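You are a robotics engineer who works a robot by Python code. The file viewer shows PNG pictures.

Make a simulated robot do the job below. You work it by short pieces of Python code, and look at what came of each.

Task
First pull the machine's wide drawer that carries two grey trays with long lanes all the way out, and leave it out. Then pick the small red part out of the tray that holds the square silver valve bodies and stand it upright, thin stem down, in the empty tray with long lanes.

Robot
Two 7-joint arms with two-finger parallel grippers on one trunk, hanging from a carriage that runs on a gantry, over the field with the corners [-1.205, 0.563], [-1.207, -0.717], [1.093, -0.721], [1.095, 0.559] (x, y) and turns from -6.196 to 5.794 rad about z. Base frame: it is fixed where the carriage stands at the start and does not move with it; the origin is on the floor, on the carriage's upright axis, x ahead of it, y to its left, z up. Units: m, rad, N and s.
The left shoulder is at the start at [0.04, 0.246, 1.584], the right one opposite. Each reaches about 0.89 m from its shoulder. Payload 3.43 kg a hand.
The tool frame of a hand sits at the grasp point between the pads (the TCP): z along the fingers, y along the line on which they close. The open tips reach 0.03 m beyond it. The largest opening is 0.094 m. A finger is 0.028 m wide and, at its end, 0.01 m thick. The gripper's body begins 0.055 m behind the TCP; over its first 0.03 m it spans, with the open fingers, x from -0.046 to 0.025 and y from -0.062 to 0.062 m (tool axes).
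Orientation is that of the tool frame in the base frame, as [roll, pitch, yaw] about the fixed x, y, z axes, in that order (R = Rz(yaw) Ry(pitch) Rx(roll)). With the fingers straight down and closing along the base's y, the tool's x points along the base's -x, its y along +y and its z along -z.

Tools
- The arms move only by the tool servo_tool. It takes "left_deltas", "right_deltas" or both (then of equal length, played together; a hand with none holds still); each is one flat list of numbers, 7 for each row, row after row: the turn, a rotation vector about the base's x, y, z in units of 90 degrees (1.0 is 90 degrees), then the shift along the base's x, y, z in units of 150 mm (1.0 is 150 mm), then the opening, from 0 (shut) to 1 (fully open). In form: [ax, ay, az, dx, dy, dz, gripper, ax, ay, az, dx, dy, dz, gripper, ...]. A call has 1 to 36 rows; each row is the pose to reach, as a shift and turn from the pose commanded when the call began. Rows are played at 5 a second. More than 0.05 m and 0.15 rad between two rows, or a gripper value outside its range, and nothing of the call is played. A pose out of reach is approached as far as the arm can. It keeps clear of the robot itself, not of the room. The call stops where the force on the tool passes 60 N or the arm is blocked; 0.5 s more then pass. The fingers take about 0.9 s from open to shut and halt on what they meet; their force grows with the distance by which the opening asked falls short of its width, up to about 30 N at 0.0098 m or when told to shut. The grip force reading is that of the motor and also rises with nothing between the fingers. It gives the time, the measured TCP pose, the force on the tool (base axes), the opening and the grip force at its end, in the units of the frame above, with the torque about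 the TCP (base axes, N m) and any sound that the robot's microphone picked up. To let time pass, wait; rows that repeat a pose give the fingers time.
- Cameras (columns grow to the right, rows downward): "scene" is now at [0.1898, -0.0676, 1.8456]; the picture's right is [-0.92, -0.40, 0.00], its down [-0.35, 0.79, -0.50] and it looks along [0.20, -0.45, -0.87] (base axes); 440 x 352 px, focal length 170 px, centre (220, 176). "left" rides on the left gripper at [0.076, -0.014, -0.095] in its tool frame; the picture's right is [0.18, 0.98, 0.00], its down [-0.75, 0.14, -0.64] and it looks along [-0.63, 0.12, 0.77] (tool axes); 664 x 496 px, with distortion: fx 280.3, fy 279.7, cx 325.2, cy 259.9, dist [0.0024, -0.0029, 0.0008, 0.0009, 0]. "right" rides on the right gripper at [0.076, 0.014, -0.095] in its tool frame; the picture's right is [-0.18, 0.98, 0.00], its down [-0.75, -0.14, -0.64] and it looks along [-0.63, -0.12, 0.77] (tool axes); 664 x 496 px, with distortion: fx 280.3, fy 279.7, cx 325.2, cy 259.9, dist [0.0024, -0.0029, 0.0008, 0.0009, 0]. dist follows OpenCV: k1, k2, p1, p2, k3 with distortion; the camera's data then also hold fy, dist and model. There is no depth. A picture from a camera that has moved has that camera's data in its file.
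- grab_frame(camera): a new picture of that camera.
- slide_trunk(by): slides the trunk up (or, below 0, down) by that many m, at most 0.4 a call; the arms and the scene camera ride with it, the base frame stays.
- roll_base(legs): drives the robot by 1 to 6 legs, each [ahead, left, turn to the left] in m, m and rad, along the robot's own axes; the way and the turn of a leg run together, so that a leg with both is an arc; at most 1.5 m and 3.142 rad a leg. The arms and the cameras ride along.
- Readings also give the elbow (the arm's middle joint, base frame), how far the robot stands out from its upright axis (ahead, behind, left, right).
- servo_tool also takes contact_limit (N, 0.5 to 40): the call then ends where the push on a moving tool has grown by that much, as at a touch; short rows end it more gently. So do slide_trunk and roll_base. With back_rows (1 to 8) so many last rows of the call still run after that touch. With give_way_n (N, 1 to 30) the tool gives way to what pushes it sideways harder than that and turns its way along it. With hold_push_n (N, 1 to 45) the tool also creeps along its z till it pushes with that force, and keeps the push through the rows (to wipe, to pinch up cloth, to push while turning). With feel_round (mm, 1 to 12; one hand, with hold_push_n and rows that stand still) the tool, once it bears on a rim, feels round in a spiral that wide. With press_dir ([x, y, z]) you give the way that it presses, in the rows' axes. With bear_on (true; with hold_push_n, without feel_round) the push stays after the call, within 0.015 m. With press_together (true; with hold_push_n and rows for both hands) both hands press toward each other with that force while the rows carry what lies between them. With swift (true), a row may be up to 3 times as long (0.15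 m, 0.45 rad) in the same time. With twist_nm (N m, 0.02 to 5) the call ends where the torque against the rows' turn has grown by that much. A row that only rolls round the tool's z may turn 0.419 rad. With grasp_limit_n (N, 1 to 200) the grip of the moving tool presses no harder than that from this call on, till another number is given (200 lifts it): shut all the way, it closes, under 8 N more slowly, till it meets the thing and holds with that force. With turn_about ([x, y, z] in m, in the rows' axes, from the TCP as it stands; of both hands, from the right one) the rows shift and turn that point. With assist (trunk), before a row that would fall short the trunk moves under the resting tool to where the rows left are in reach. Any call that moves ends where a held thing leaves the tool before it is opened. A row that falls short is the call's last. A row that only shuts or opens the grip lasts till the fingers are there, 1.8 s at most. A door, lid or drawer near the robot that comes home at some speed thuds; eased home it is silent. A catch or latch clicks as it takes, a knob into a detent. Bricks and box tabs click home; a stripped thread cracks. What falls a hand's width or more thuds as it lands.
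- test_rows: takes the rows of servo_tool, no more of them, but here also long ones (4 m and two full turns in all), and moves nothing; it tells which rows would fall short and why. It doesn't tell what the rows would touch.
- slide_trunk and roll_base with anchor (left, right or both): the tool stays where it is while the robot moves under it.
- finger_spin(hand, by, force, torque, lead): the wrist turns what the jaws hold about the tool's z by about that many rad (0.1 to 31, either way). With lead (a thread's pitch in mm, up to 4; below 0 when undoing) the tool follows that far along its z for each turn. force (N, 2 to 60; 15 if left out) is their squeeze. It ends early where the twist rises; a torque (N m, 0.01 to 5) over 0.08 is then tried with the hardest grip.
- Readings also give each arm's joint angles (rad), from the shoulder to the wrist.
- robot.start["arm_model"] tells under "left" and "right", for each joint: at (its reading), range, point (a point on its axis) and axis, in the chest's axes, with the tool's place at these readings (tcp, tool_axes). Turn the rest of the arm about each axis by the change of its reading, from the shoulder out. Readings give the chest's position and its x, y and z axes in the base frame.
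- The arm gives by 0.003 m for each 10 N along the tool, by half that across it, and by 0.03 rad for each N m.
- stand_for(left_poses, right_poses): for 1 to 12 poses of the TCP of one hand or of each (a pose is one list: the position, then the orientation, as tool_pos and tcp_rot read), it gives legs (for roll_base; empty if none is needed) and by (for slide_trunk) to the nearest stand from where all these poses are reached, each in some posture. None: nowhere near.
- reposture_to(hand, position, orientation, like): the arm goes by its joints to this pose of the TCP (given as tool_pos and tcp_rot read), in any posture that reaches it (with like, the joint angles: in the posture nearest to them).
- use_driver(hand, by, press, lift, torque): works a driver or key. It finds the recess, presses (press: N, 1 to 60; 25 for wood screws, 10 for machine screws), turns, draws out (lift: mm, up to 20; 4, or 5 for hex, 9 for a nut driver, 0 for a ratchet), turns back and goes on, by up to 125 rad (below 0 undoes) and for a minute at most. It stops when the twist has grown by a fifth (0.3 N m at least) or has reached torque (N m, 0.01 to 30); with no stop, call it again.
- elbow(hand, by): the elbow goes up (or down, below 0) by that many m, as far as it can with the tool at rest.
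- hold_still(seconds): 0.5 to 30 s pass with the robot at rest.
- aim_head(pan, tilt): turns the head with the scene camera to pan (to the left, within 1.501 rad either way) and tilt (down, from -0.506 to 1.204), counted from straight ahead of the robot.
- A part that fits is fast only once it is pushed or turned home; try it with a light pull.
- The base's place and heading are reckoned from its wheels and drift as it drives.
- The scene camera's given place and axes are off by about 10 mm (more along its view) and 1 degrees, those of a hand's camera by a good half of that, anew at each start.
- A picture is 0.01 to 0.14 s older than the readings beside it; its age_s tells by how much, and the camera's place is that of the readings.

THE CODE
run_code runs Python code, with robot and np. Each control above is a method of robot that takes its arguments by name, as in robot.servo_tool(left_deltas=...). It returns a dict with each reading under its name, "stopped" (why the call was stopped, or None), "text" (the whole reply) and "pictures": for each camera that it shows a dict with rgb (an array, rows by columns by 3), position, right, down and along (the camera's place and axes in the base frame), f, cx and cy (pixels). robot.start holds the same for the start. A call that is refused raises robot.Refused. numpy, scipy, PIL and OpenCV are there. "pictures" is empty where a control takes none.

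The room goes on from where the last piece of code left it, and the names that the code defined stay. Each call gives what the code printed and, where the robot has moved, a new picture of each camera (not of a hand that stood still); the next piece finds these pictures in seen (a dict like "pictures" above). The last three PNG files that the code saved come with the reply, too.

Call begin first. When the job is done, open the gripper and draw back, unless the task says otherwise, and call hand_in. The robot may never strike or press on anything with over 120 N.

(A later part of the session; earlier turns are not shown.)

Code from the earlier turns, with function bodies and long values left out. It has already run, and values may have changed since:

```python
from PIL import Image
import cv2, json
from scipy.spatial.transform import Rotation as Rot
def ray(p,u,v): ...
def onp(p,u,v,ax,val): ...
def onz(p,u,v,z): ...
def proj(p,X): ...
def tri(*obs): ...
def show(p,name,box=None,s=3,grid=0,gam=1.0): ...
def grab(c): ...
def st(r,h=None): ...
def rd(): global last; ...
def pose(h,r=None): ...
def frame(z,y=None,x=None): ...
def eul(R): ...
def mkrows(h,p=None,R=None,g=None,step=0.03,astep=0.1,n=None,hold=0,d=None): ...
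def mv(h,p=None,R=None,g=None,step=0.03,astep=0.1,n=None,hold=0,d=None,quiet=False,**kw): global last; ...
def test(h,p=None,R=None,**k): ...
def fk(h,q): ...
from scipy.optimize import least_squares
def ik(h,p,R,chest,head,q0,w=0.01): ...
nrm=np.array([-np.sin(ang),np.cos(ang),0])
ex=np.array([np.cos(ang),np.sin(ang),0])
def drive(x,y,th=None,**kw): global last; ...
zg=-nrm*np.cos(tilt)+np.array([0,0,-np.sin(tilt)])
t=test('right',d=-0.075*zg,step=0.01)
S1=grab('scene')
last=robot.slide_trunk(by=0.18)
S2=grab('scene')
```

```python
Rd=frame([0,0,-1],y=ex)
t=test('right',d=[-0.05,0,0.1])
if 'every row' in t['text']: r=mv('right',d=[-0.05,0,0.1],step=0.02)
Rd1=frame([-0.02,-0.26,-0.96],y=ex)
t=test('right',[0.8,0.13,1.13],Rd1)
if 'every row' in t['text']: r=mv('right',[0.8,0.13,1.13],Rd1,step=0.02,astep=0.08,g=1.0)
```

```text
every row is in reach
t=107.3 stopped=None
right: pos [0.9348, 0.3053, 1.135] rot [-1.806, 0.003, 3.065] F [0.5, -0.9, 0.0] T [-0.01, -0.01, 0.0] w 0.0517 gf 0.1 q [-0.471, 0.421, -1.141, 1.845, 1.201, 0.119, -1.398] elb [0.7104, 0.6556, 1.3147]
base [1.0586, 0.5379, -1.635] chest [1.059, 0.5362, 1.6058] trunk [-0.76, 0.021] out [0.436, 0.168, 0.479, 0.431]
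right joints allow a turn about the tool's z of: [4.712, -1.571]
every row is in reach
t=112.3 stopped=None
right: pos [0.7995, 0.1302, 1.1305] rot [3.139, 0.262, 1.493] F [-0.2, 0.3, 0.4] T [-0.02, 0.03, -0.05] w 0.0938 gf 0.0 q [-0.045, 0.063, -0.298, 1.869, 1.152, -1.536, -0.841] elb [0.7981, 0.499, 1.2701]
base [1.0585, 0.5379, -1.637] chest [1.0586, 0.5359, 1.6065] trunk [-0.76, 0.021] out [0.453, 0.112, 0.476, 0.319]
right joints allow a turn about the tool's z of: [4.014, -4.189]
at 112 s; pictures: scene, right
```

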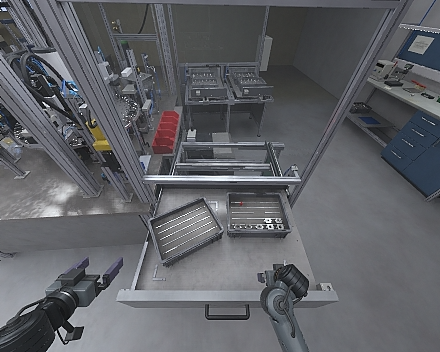

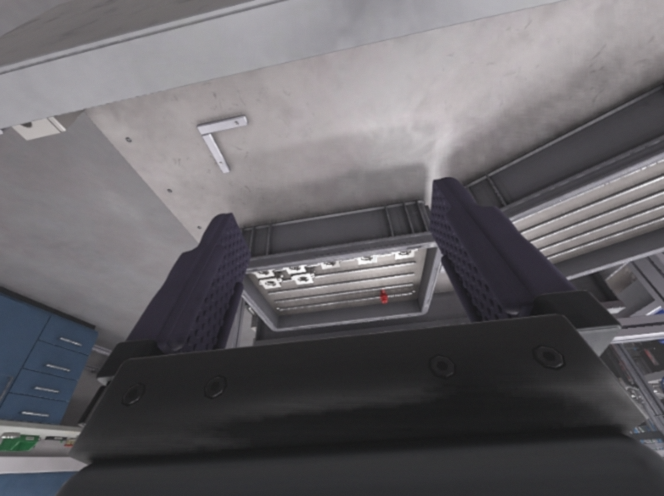

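```python
r=drive(1.06,0.14)
Q1=grab('right')
r=robot.aim_head(pan=0.0,tilt=1.1); S3=grab('scene')
show(Q1,'a.png',s=2,grid=25)
```

```text
t=114.9 stopped=None
left: pos [1.3726, -0.272, 1.3422] rot [3.141, 0.925, 1.496] F [-0.5, -0.5, -0.2] T [0.0, -0.04, -0.01] w 0.0941 gf 0.0 q [-0.323, 0.422, 0.51, 2.496, -1.196, -0.899, 1.328] elb [1.4621, 0.1561, 1.3126]
right: pos [0.8012, -0.2537, 1.1301] rot [3.14, 0.264, 1.497] F [0.1, -0.3, -0.8] T [-0.01, -0.01, 0.01] w 0.0938 gf 0.1 q [-0.045, 0.059, -0.295, 1.868, 1.15, -1.532, -0.845] elb [0.7988, 0.1175, 1.2684]
base [1.063, 0.1562, -1.641] chest [1.0598, 0.1537, 1.6088] trunk [-0.761, 0.02] out [0.453, 0.112, 0.476, 0.318]
at 116 s; pictures: scene, right, left, a.png
```

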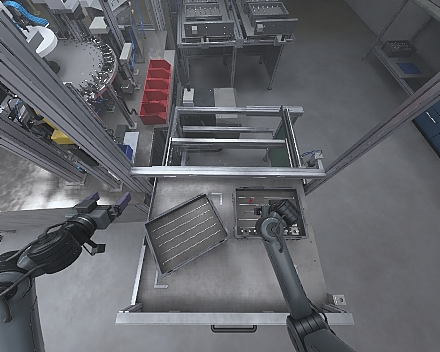

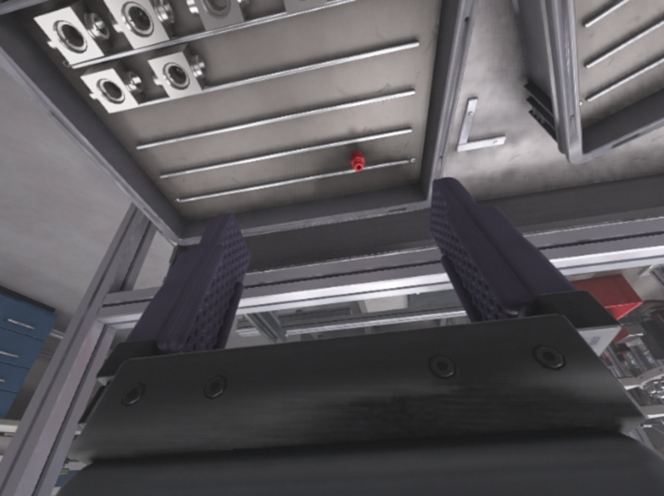

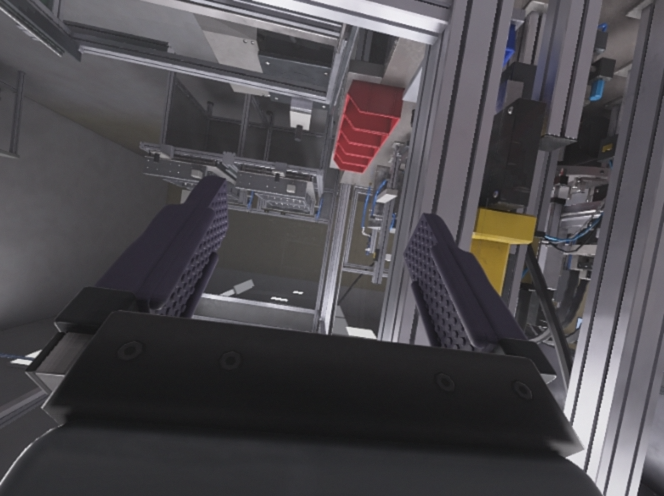

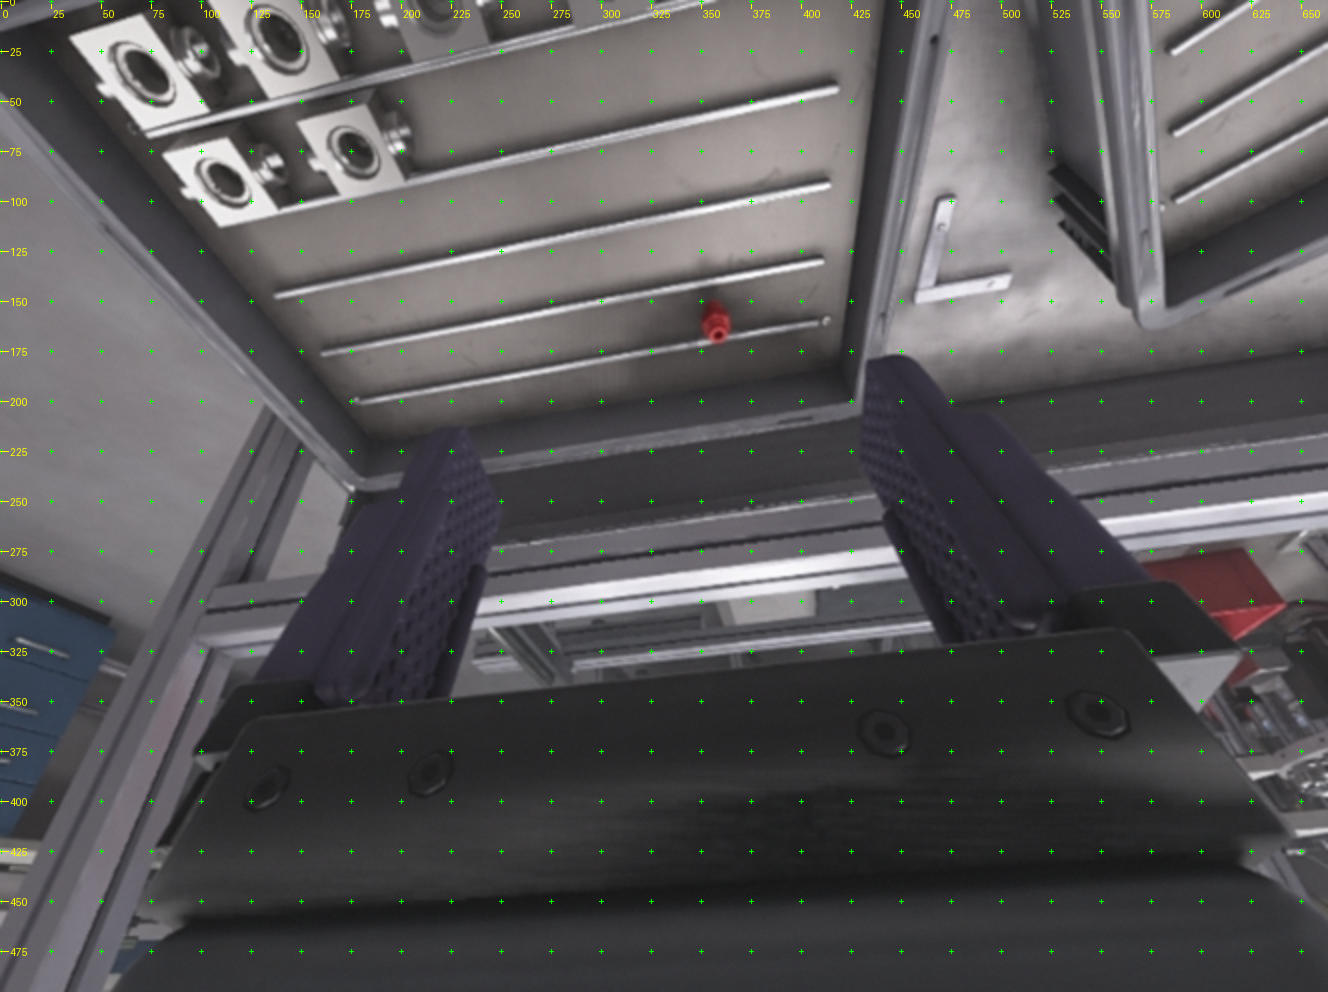

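```python
t=test('right',[0.85,-0.30,0.99],Rd)
if 'every row' in t['text']: r=mv('right',[0.85,-0.30,0.99],Rd,step=0.015)
Q2=grab('right')
def redbox(p,m=30):
    a=p['rgb'].astype(int);k=(a[...,0]>a[...,1]*1.5+12)&(a[...,0]>a[...,2]*1.4+12)
    n,lab,stt,c=cv2.connectedComponentsWithStats(k.astype(np.uint8))
    return [(stt[i].tolist(),c[i].round(1).tolist()) for i in range(1,n) if stt[i,4]>15]
print(redbox(Q1),redbox(Q2))
def zoom(p,name,X=None,uv=None,w=40,s=12,grid=10,gam=1.0):
    u,v=proj(p,X) if uv is None else uv
    show(p,name,box=(int(u-w),int(v-w),int(u+w),int(v+w)),s=s,grid=grid,gam=gam)
c=redbox(Q2)[0][1];zoom(Q2,'a.png',uv=c);zoom(Q1,'b.png',uv=(357,160),w=25,s=16)
```

```text
every row is in reach
t=118.6 stopped=None
right: pos [0.8498, -0.3015, 0.9912] rot [-3.139, -0.003, 1.492] F [0.1, 0.0, 0.2] T [0.0, 0.01, -0.01] w 0.0938 gf 0.0 q [0.202, -0.19, -0.065, 1.147, 0.716, -1.306, -0.585] elb [0.871, 0.0274, 1.2888]
base [1.063, 0.1557, -1.641] chest [1.0598, 0.1533, 1.609] trunk [-0.761, 0.02] out [0.521, 0.112, 0.476, 0.313]
right joints allow a turn about the tool's z of: [0.0, -5.76]
[([351, 151, 15, 21, 228], [357.6, 160.7]), ([592, 283, 50, 36, 1005], [616.6, 298.7])] [([309, 250, 22, 30, 450], [319.5, 265.1])]
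at 119 s; pictures: scene, right, a.png, b.png
```

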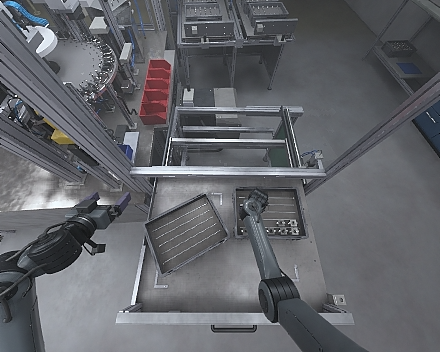

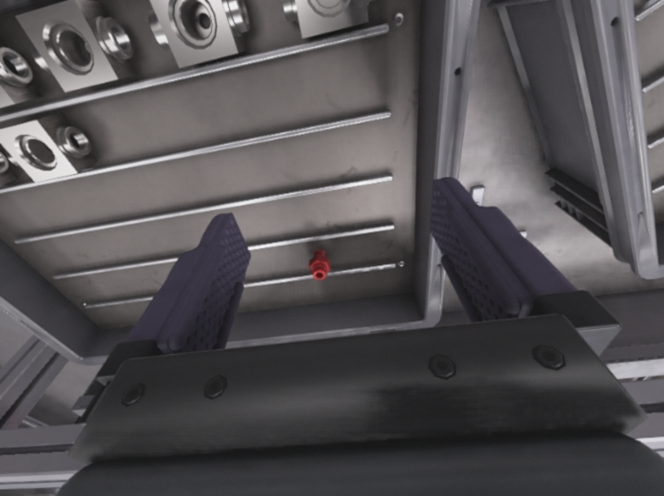

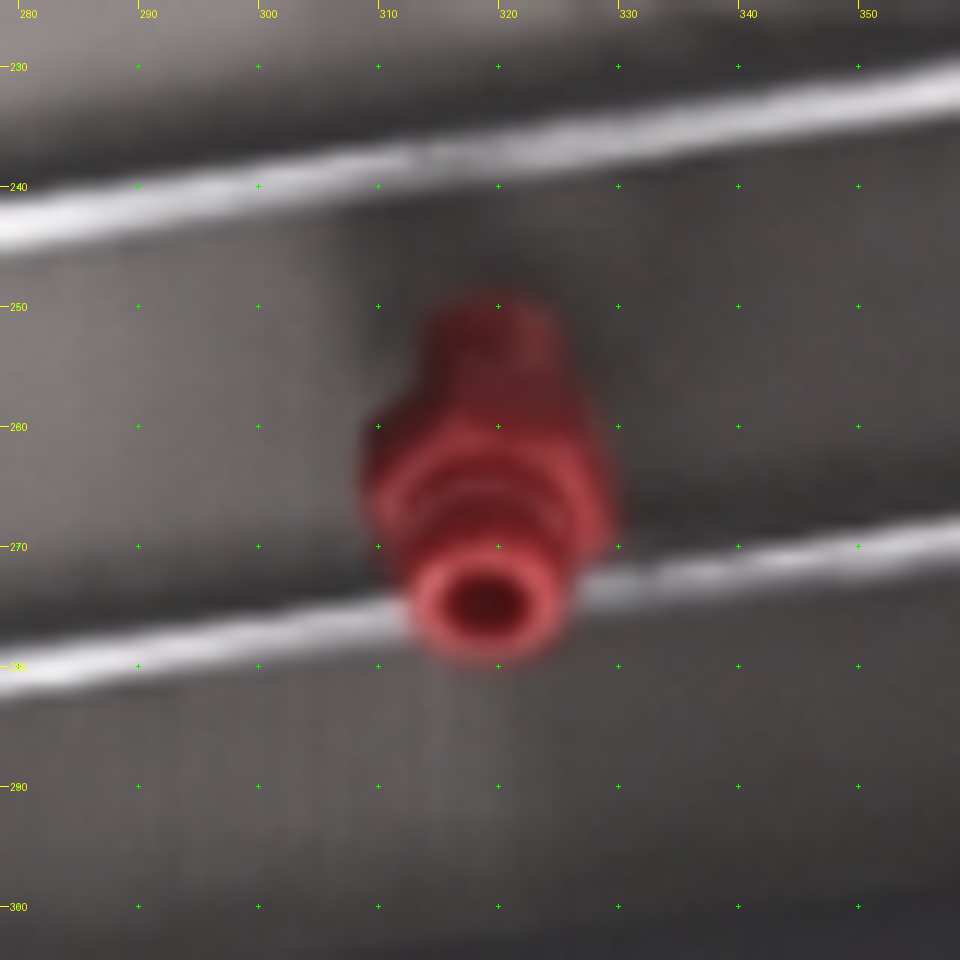

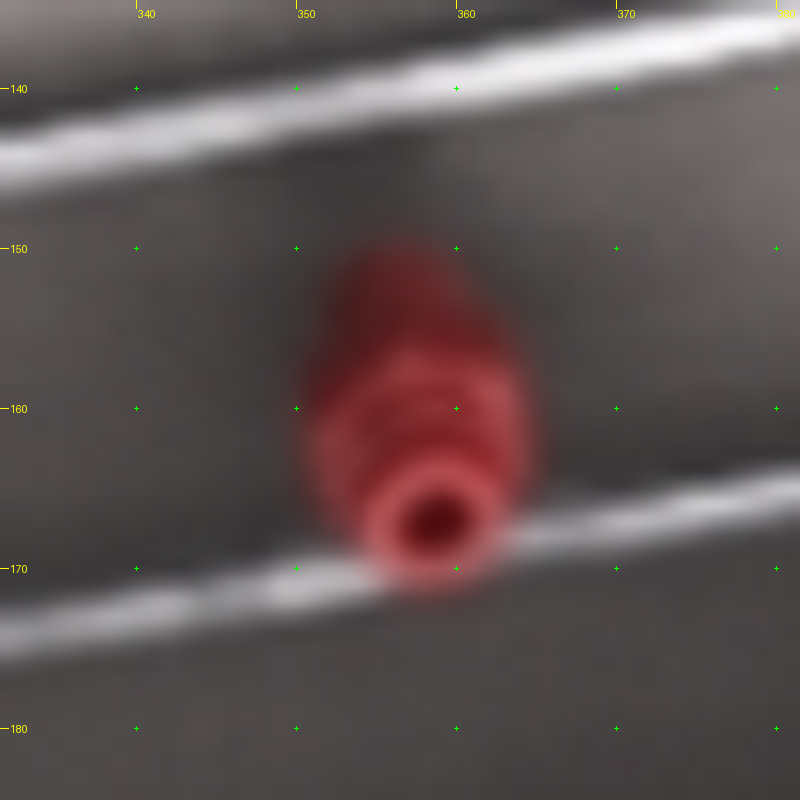

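```python
print(tri((Q1,358.6,167.2),(Q2,319,275)))
last=robot.elbow(hand='right',by=0.012);st(last,'right')
r=mv('right',[0.77,-0.30,0.985],Rd,step=0.015,hold=2)
Q3=grab('right');c=redbox(Q3);print(c);zoom(Q3,'a.png',uv=c[0][1],w=30,s=14)
r=mv('right',[0.83,-0.37,0.975],Rd,step=0.015,hold=2)
Q4=grab('right');c=redbox(Q4);print(c);zoom(Q4,'b.png',uv=c[0][1],w=30,s=14)
show(Q4,'c.png',s=2,grid=25)
```

```text
(array([ 0.8214, -0.3801,  0.9128]), [array([0.4, 0.6]), array([-0.5, -0.8])])
t=120.8 stopped=None
right: pos [0.8499, -0.3011, 0.9912] rot [-3.139, -0.001, 1.492] F [0.1, -0.6, -0.1] T [-0.01, 0.01, 0.01] w 0.0938 gf 0.1 q [0.288, 0.161, -0.302, 1.121, -0.836, -1.257, 1.072] elb [0.7587, 0.0081, 1.2956]
base [1.063, 0.1557, -1.641] chest [1.0599, 0.1534, 1.6086] trunk [-0.761, 0.02] out [0.519, 0.112, 0.477, 0.359]
t=122.5 stopped=None
right: pos [0.7693, -0.2988, 0.9849] rot [-3.141, -0.003, 1.492] F [-1.2, 0.3, 0.5] T [0.01, 0.0, 0.01] w 0.0938 gf 0.2 q [0.291, 0.253, -0.204, 1.073, -0.892, -1.185, 0.991] elb [0.725, 0.0117, 1.3016]
base [1.063, 0.1557, -1.641] chest [1.0599, 0.1533, 1.6086] trunk [-0.761, 0.02] out [0.526, 0.112, 0.477, 0.39]
right joints allow a turn about the tool's z of: [3.84, -5.585]
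[([402, 236, 23, 32, 536], [413.0, 252.2])]
t=124.5 stopped=None
right: pos [0.8292, -0.3693, 0.9743] rot [-3.141, 0.005, 1.492] F [0.5, -0.5, 0.0] T [0.0, -0.01, 0.02] w 0.0938 gf 0.0 q [0.548, 0.115, -0.372, 0.682, -0.634, -1.08, 0.853] elb [0.7711, -0.0663, 1.3335]
base [1.063, 0.1557, -1.641] chest [1.0598, 0.1533, 1.6086] trunk [-0.761, 0.02] out [0.592, 0.112, 0.476, 0.342]
right joints allow a turn about the tool's z of: [5.411, -5.585]
[([306, 183, 28, 35, 699], [319.5, 200.6])]
at 124 s; pictures: scene, right, a.png, b.png, c.png
```

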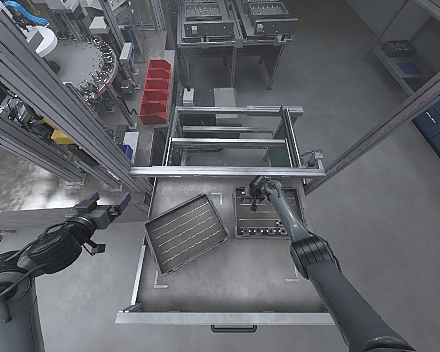

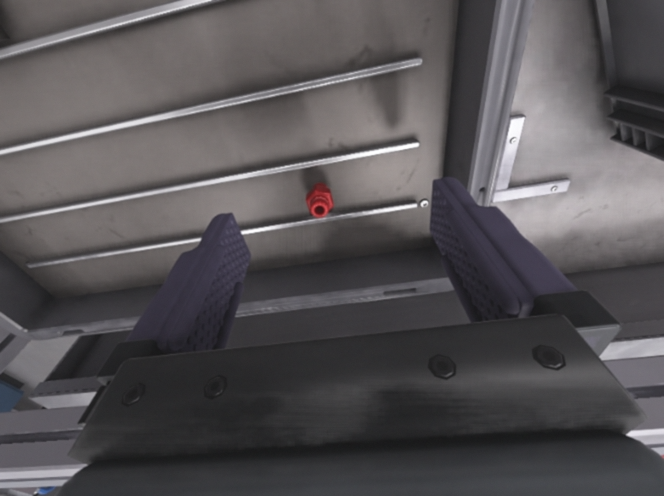

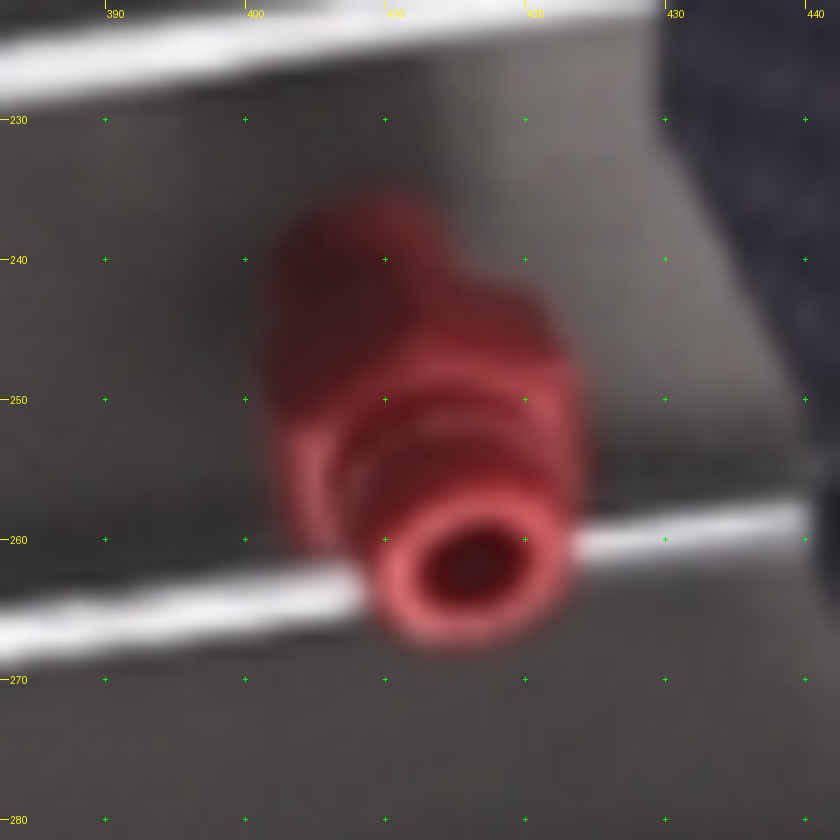

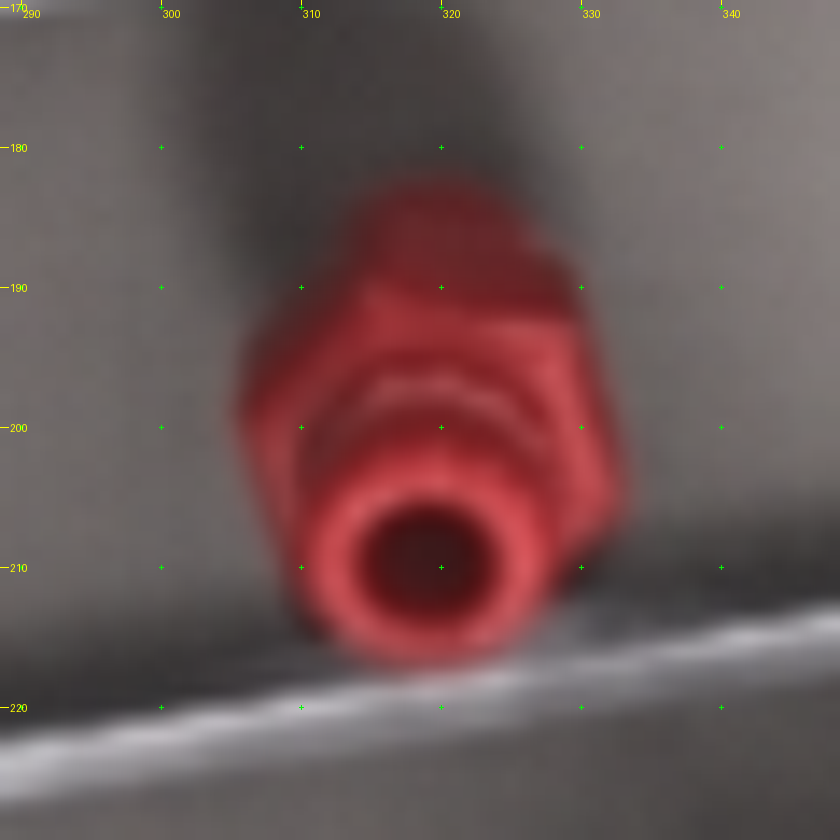

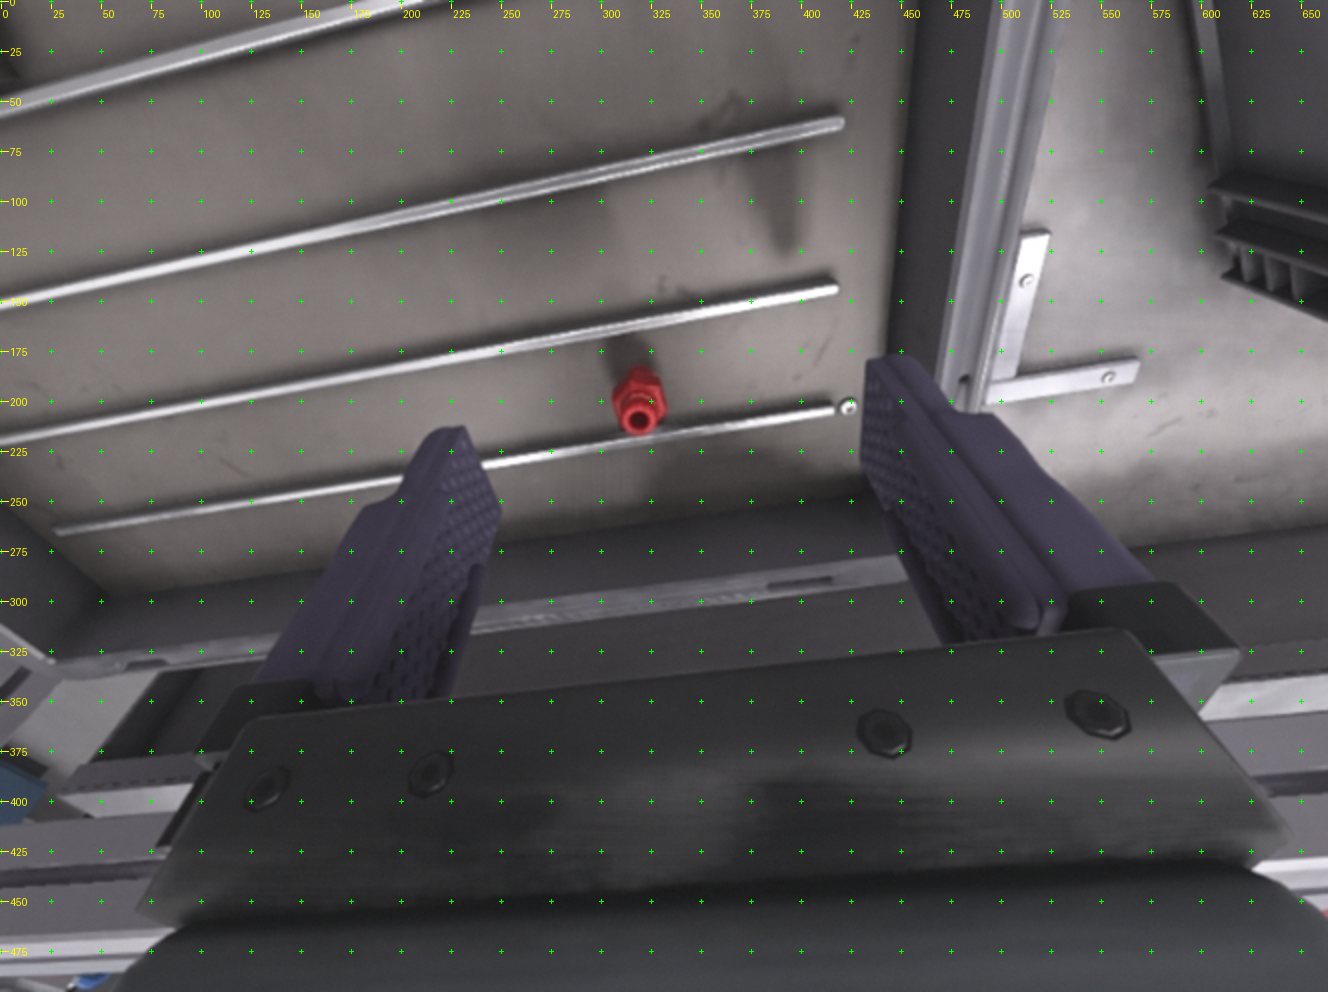

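```python
T,res=tri((Q1,358.6,167.2),(Q2,319,275),(Q3,416.4,262),(Q4,319,209.8));print(T,res)
print('screw',tri((Q1,412,160),(Q2,401.5,264),(Q4,423.5,203)))
print('rib end',tri((Q1,410,130),(Q2,392,227.5),(Q4,416,143.7)),tri((Q1,413,92),(Q2,391,178),(Q4,420,61)))
for Q in (Q1,Q2,Q3,Q4):
    print([np.round(proj(Q,T-[0,0,dz]),1).tolist() for dz in (0,0.01,0.02,0.03,0.04,0.05)], (T-Q['position'])@Q['along'])
# fingertips in picture
pt,Rt_=pose('right')
for s in(-1,1):
  for x in(-0.014,0.014): print(s,x,proj(Q4,pt+Rt_@[x,s*0.047,0.03]))
show(Q4,'a.png',box=(170,160,300,360),s=5,grid=10);show(Q4,'b.png',box=(410,160,540,360),s=5,grid=10)
```

```text
[ 0.8216 -0.3795  0.9135] [array([0.5, 0.5]), array([-0.5, -0.8]), array([ 0.5, -1. ]), array([-0.9,  1.4])]
screw (array([ 0.8917, -0.4051,  0.8916]), [array([1.2, 0. ]), array([-1.7, -0.6]), array([-0.1,  0.6])])
rib end (array([ 0.8884, -0.3607,  0.8941]), [array([0.7, 0.7]), array([-0.9, -1.1]), array([-0.2,  0.2])]) (array([ 0.8931, -0.3198,  0.8903]), [array([1.2, 0.5]), array([-0.8, -1.1]), array([-1.4,  0.7])])
[[359.1, 167.7], [358.2, 162.7], [357.3, 157.9], [356.4, 153.2], [355.6, 148.7], [354.7, 144.3]] 0.34607989383199794
[[318.5, 274.2], [318.8, 266.4], [319.0, 259.1], [319.2, 252.3], [319.4, 245.8], [319.6, 239.7]] 0.23756459045757308
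[[416.9, 261.0], [413.8, 253.1], [410.9, 245.7], [408.2, 238.7], [405.7, 232.2], [403.3, 226.0]] 0.21936788119987663
[[318.1, 211.2], [318.3, 203.6], [318.6, 196.5], [318.8, 190.0], [319.1, 183.9], [319.3, 178.3]] 0.17842284261510075
-1 -0.014 [249.8631 254.8143]
-1 0.014 [230.7234 213.1621]
1 -0.014 [416.3342 229.8616]
1 0.014 [417.6157 181.4312]
at 124 s; pictures: a.png, b.png
```

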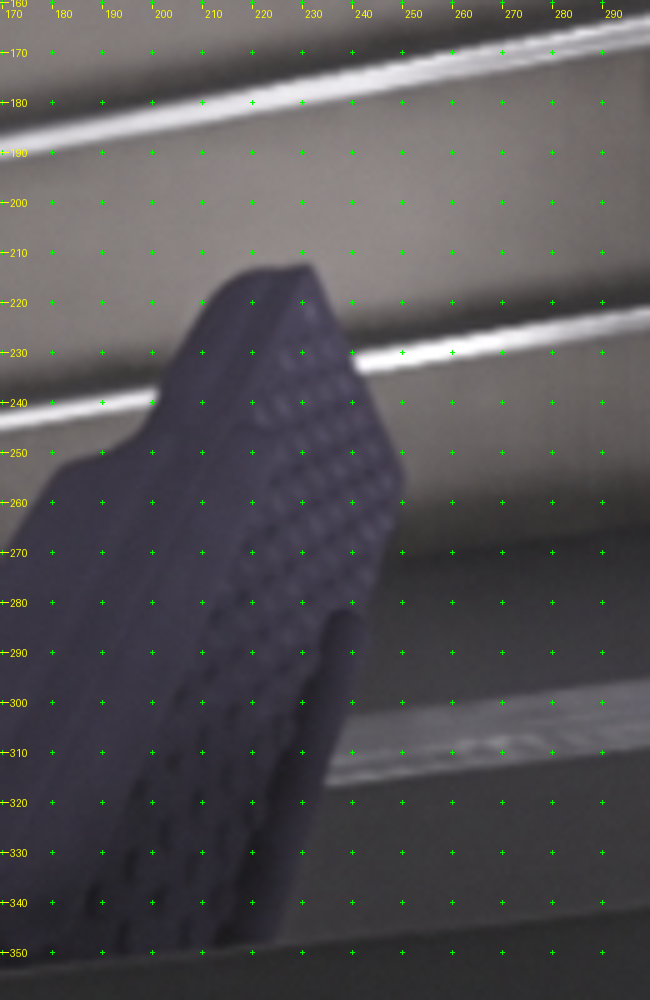

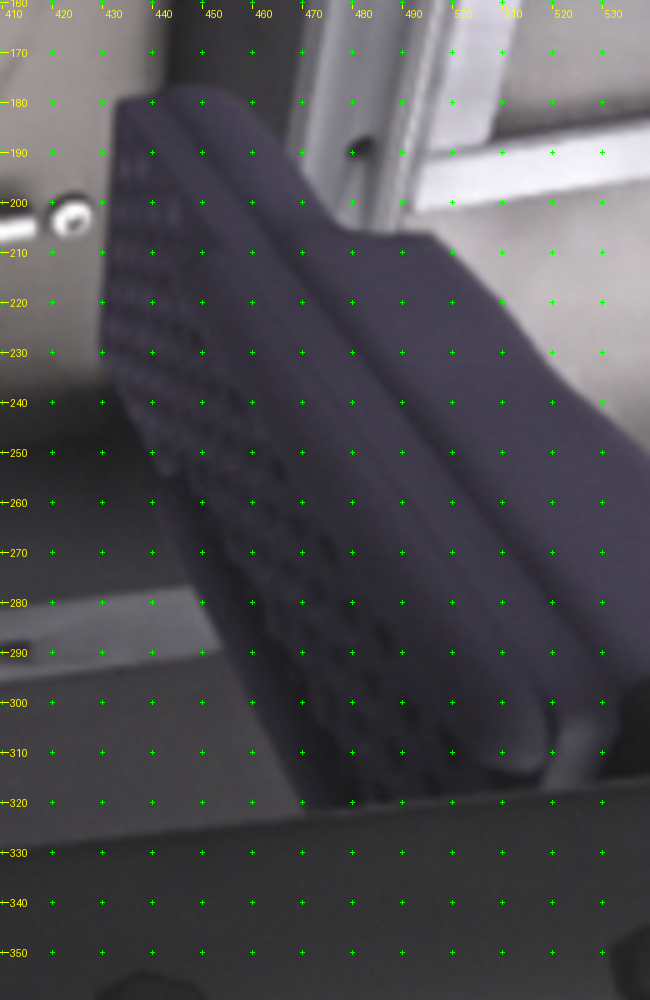

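```python
last=robot.slide_trunk(by=-0.07,anchor='right');st(last,'right')
cal=[]
def snap(h='right'):
    rd(); p=grab(h); p=dict(p); p['tp'],p['tR']=pose(h); return p
def Rz(a): return Rot.from_euler('z',a).as_matrix()
def Rv(v): return Rot.from_rotvec(v).as_matrix()
cal.append(snap())
for P,Rr in (([0.84,-0.33,0.99],Rz(0.7)@Rd),([0.86,-0.33,1.0],Rz(0.35)@Rv(0.3*nrm)@Rd),([0.80,-0.33,0.99],Rz(-0.7)@Rd),([0.80,-0.33,1.0],Rz(-0.3)@Rv(-0.3*nrm)@Rd),([0.82,-0.32,0.99],Rv(-0.5*ex)@Rd)):
    t=test('right',P,Rr)
    if 'every row' in t['text']:
        r=mv('right',P,Rr,step=0.015,astep=0.08); cal.append(snap())
W=np.vstack([np.hstack([c['rgb'] for c in cal[i:i+2]]) for i in range(0,len(cal)-1,2)]);Image.fromarray(W).save('a.png')
```

```text
t=126.2 stopped=None
right: pos [0.8311, -0.3696, 0.9729] rot [3.142, 0.006, 1.491] F [0.2, 0.6, 0.2] T [-0.01, -0.01, -0.04] w 0.0938 gf 0.0 q [0.482, 0.119, -0.202, 0.969, -0.922, -1.325, 1.044] elb [0.764, -0.0512, 1.2508]
base [1.063, 0.1557, -1.641] chest [1.0617, 0.1537, 1.5373] trunk [-0.691, 0.09] out [0.591, 0.112, 0.477, 0.341]
every row is in reach
t=129.0 stopped=None
right: pos [0.8392, -0.3309, 0.9925] rot [-3.141, -0.002, 2.196] F [-0.2, -0.3, -0.2] T [-0.02, 0.01, 0.02] w 0.0938 gf 0.1 q [0.424, 0.138, -0.188, 1.114, -1.3, -1.363, 0.719] elb [0.7614, -0.0338, 1.2435]
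base [1.063, 0.1557, -1.641] chest [1.0607, 0.1534, 1.5391] trunk [-0.691, 0.09] out [0.549, 0.112, 0.475, 0.348]
right joints allow a turn about the tool's z of: [4.712, -5.061]
every row is in reach
t=131.2 stopped=None
right: pos [0.8598, -0.3304, 0.9986] rot [-2.843, 0.004, 1.836] F [0.3, 0.6, 0.1] T [0.01, -0.01, 0.0] w 0.0938 gf 0.1 q [0.382, 0.161, -0.471, 1.269, -0.922, -1.56, 0.981] elb [0.7601, -0.014, 1.2347]
base [1.063, 0.1557, -1.641] chest [1.061, 0.1536, 1.5367] trunk [-0.691, 0.09] out [0.538, 0.112, 0.476, 0.361]
right joints allow a turn about the tool's z of: [4.189, -5.585]
every row is in reach
t=135.0 stopped=None
right: pos [0.8007, -0.3289, 0.9918] rot [-3.14, -0.004, 0.796] F [-0.1, 0.3, 0.1] T [-0.01, -0.03, -0.03] w 0.0938 gf 0.1 q [0.244, 0.017, 0.049, 1.312, -0.607, -1.56, 1.26] elb [0.7982, 0.0209, 1.2171]
base [1.063, 0.1557, -1.641] chest [1.0611, 0.1535, 1.5367] trunk [-0.691, 0.09] out [0.555, 0.111, 0.476, 0.32]
right joints allow a turn about the tool's z of: [3.491, -6.283]
every row is in reach
t=137.3 stopped=None
right: pos [0.7995, -0.3299, 0.9974] rot [2.837, -0.004, 1.194] F [-0.5, 0.3, 0.2] T [0.01, 0.0, -0.02] w 0.0938 gf 0.1 q [0.276, -0.131, 0.473, 1.297, -0.983, -1.494, 0.862] elb [0.832, 0.0115, 1.2204]
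base [1.063, 0.1557, -1.641] chest [1.061, 0.1537, 1.5367] trunk [-0.691, 0.09] out [0.544, 0.112, 0.476, 0.382]
right joints allow a turn about the tool's z of: [1.047, -5.76]
every row is in reach
t=139.7 stopped=None
right: pos [0.8206, -0.3201, 0.9908] rot [3.138, 0.496, 1.491] F [-0.6, 0.6, -0.8] T [-0.04, -0.01, -0.03] w 0.0938 gf 0.1 q [0.04, 0.4, -0.457, 1.632, -0.229, -1.033, 0.794] elb [0.692, 0.0977, 1.2222]
base [1.063, 0.1557, -1.641] chest [1.0609, 0.1538, 1.5367] trunk [-0.691, 0.09] out [0.517, 0.112, 0.476, 0.444]
right joints allow a turn about the tool's z of: [1.92, -5.585]
at 140 s; pictures: scene, right, left, a.png
```

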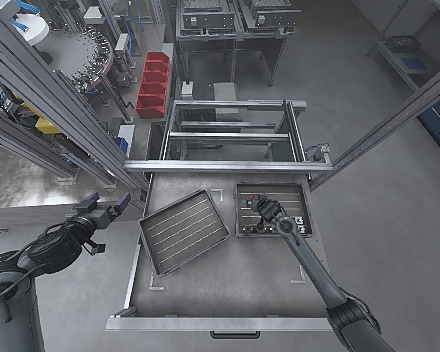

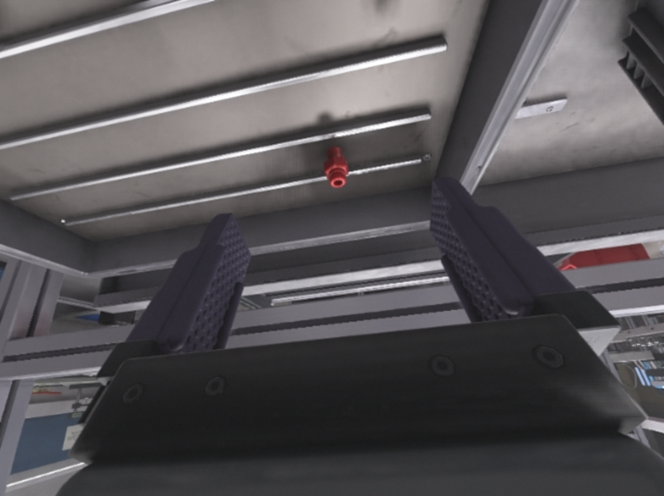

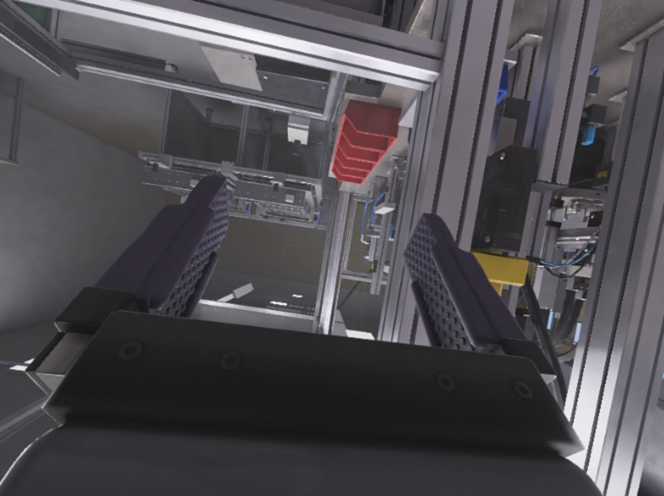

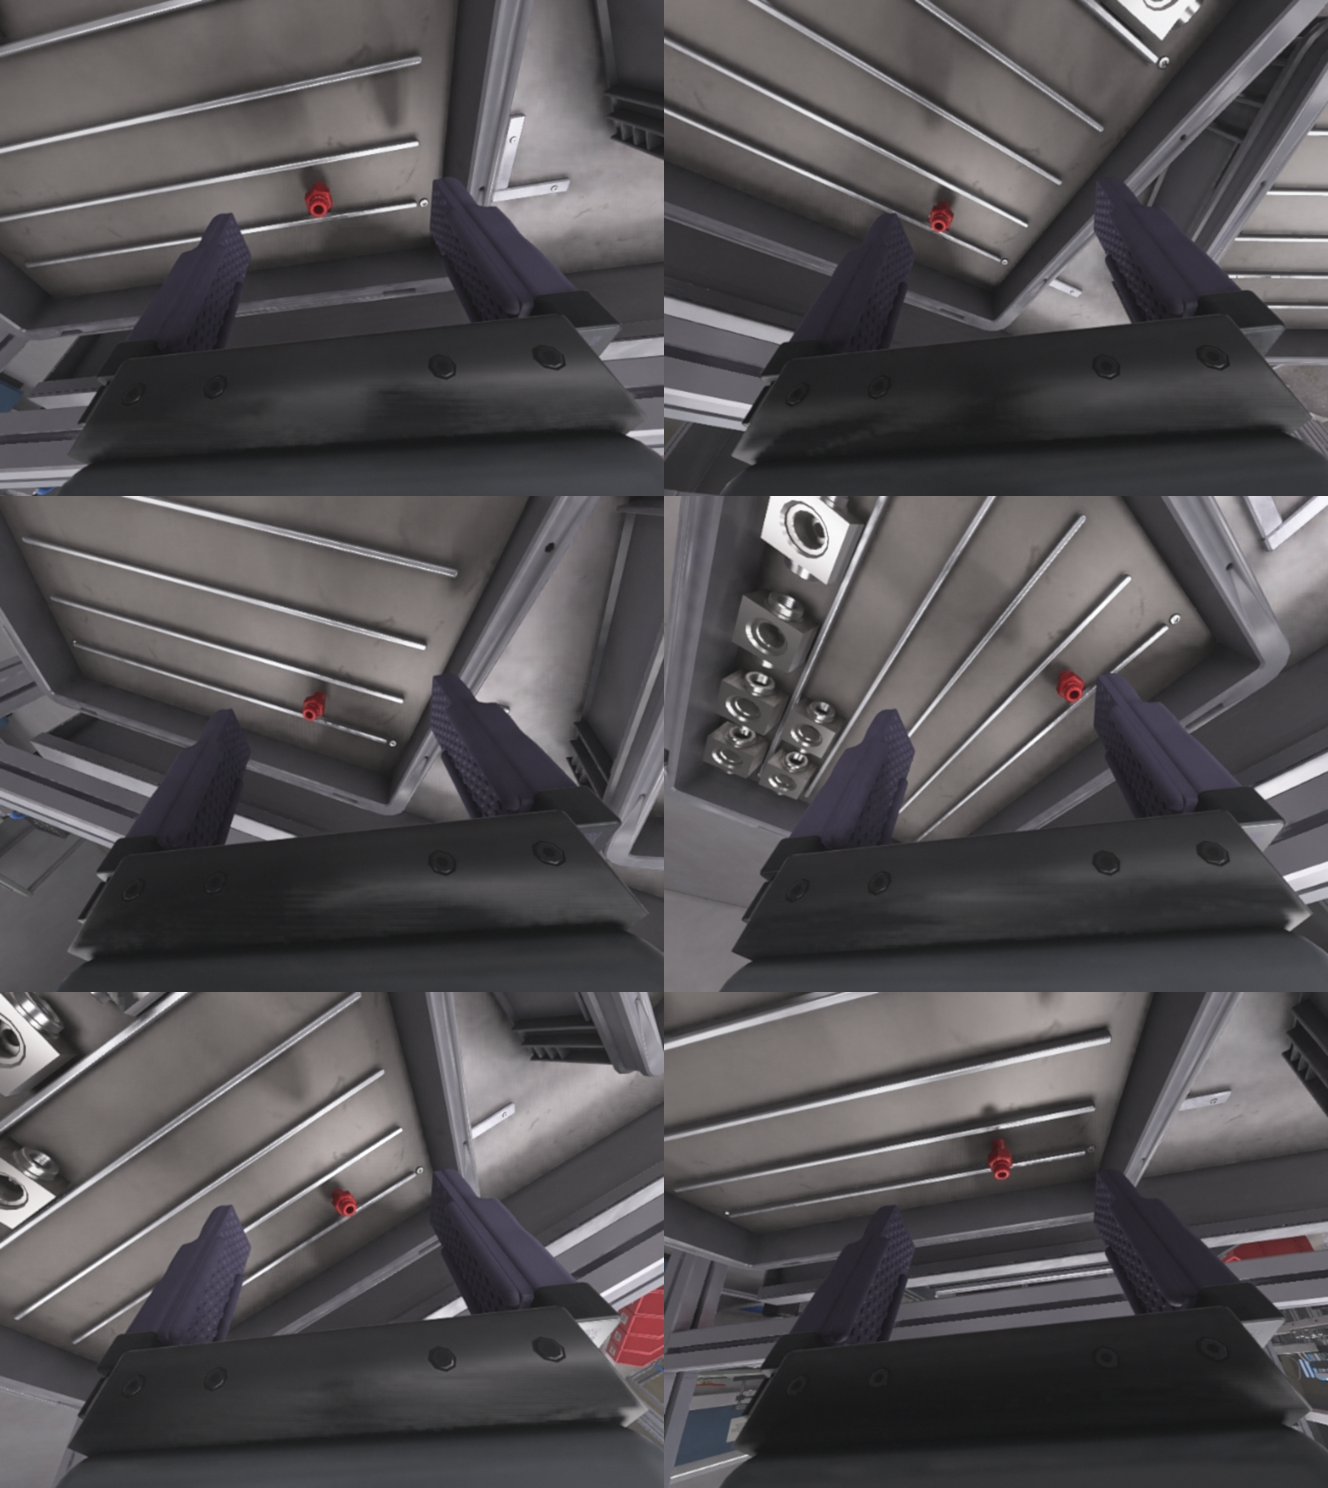

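```python
zoom(cal[5],'a.png',uv=(337,168),w=32,s=14,gam=0.8)
from PIL import ImageDraw
feats={'hole':T,'screw':np.array([0.8917,-0.4051,0.8916]),'e2':np.array([0.8884,-0.3607,0.8941]),'e3':np.array([0.8931,-0.3198,0.8903])}
def montage(views,pts,name,w=14,s=8):
    M=Image.new('RGB',(len(views)*2*w*s,len(pts)*2*w*s))
    for i,p in enumerate(views):
        for j,X in enumerate(pts):
            u,v=np.round(proj(p,X)).astype(int)
            im=Image.fromarray(p['rgb']).crop((u-w,v-w,u+w,v+w)).resize((2*w*s,2*w*s),Image.BICUBIC)
            d=ImageDraw.Draw(im)
            for a in range(-10,11,5):
                for b in range(-10,11,5):
                    x=(a+w+.5)*s;y=(b+w+.5)*s;c=(255,255,0) if a==b==0 else (0,255,0)
                    d.line([(x-2,y),(x+2,y)],fill=c);d.line([(x,y-2),(x,y+2)],fill=c)
            d.text((2,2),f'{u},{v}',fill=(255,255,0));d.rectangle((0,0,2*w*s,2*w*s),outline=(0,0,0))
            M.paste(im,(i*2*w*s,j*2*w*s))
    M.save(name)
montage(cal,list(feats.values()),'b.png')
```

```text
at 140 s; pictures: a.png, b.png
```

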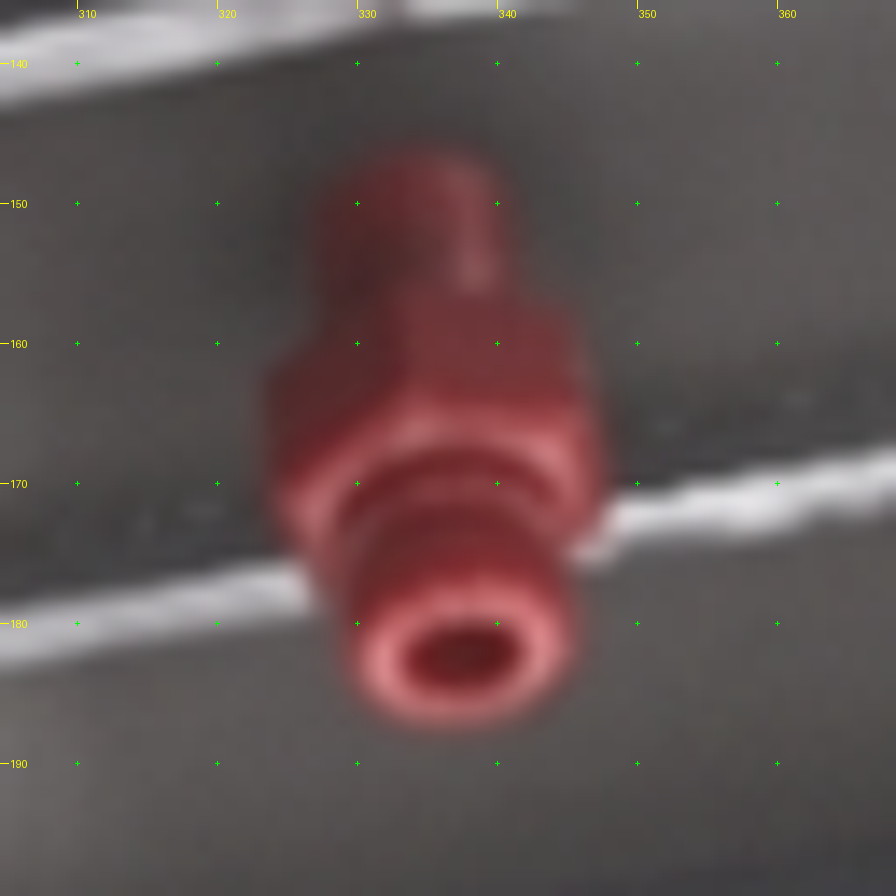

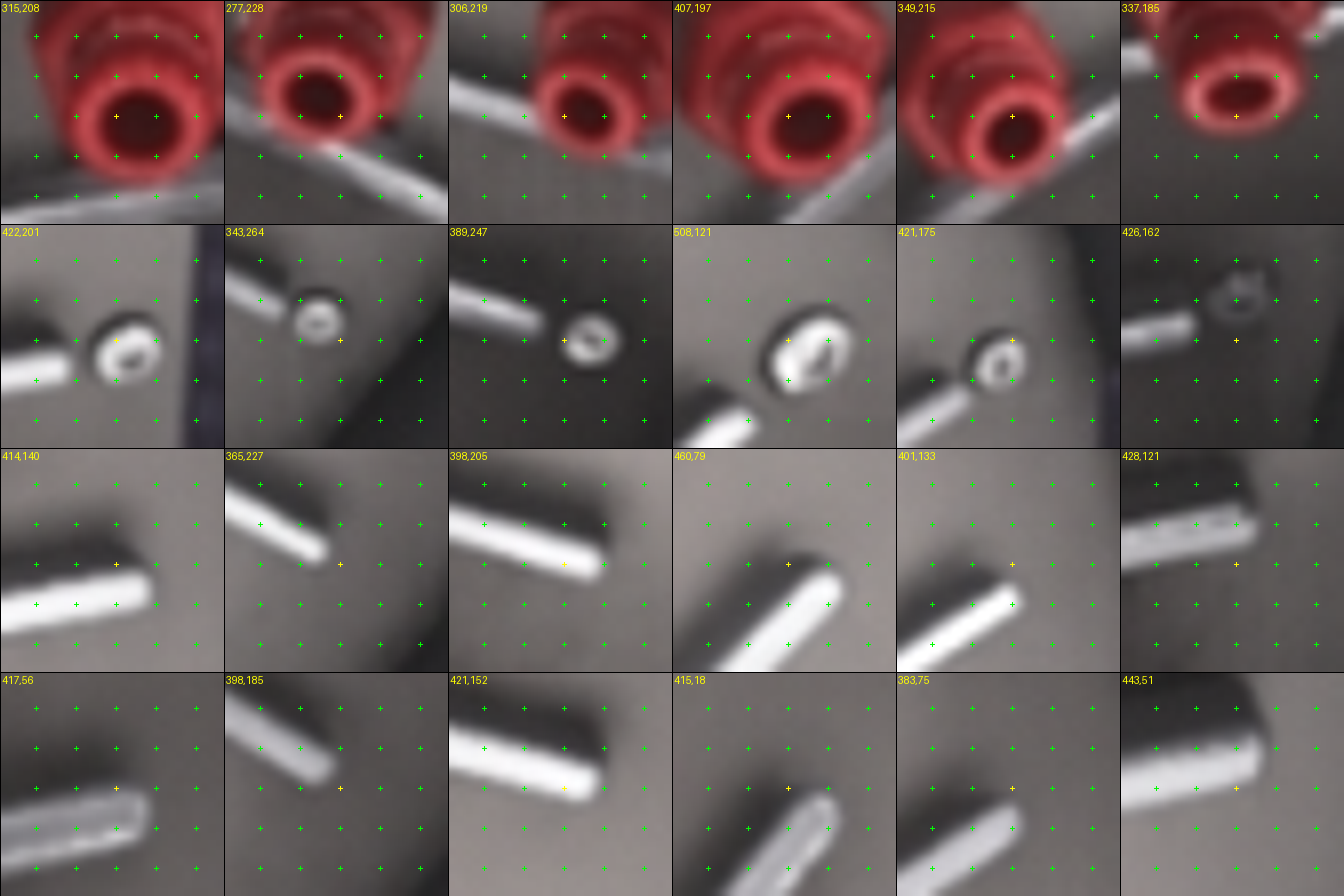

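```python
obs={'hole':[(317.9,208.9),(274.4,225.75),(308.75,218.6),(409.9,198.25),(349.4,217.4),(337.5,182.4)],
'screw':[(423.5,202.9),(340.4,261.75),(392.4,247.1),(511,122.9),(419.5,178),(426.25,156.4)],
'e2':[(418.25,143.25),(363.25,225.9),(402.75,205.4),(465.9,80.75),(401.9,136.75),(430.25,115.9)],
'e3':[(420.9,59.1),(396.5,183.1),(425.25,151.75),(420.25,19.6),(383.75,78.6),(446,47.1)]}
def corr(p,c):
    C=np.c_[p['right'],p['down'],p['along']];q=dict(p)
    q['position']=p['position']+C@c[:3];C2=C@Rv(c[3:6]);q['right'],q['down'],q['along']=C2.T;return q
names=list(obs)
extra=[(Q1,(358.6,167.2)),(Q2,(319,275)),(Q3,(416.4,262)),(Q4,(319,209.8))]
tips=[((0.014,-0.047,0.03),(232,212.5)),((-0.014,-0.047,0.03),(250.5,255)),((0.014,0.047,0.03),(433,179.5)),((-0.014,0.047,0.03),(429.5,230))]
def f(x,wt=0):
    c=x[:6];X=x[6:].reshape(-1,3);r=[]
    for j,n in enumerate(names):
        for p,uv in zip(cal,obs[n]): r+=list(proj(corr(p,c),X[j])-uv)
    for p,uv in extra: r+=list(proj(corr(p,c),X[0])-uv)
    p=cal[0]
    for a,uv in tips: r+=list(wt*(proj(corr(p,c),p['tp']+p['tR']@a)-uv))
    return np.r_[r,c[:3]/0.007*0.5,c[3:]/0.012*0.5]
x0=np.r_[np.zeros(6),np.concatenate([feats[n] for n in names])]
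for wt in (0,0.5):
    s=least_squares(f,x0,args=(wt,));c=s.x[:6]
    print(c,s.x[6:].reshape(-1,3),np.sqrt(np.mean(s.fun[:56]**2)))
    p=cal[0];print([np.round(proj(corr(p,c),p['tp']+p['tR']@a)-uv,1) for a,uv in tips])
    if wt==0: cR0=c.copy()
    else: cR=c.copy();XX=s.x[6:].reshape(-1,3)
```

```text
[-0.0036  0.0015  0.0028  0.0105  0.0087 -0.0058] [[ 0.8196 -0.3825  0.908 ]
 [ 0.8932 -0.4143  0.8773]
 [ 0.8898 -0.3664  0.8832]
 [ 0.893  -0.3219  0.8839]] 0.7324371837259167
[array([ 2.4, -7.1]), array([ 2.4, -6. ]), array([-7.2, -5.1]), array([-6.5, -5.3])]
[-0.005  -0.0025  0.0065  0.0033  0.0126 -0.0002] [[ 0.8194 -0.3811  0.9067]
 [ 0.8913 -0.4115  0.8787]
 [ 0.8881 -0.3648  0.8842]
 [ 0.8912 -0.3215  0.8847]] 0.8678123199248352
[array([ 1.1, -2.1]), array([ 1.9, -0.7]), array([-2.7, -1.5]), array([-2.6, -1.1])]
at 140 s; pictures: none, as the robot has not moved
```

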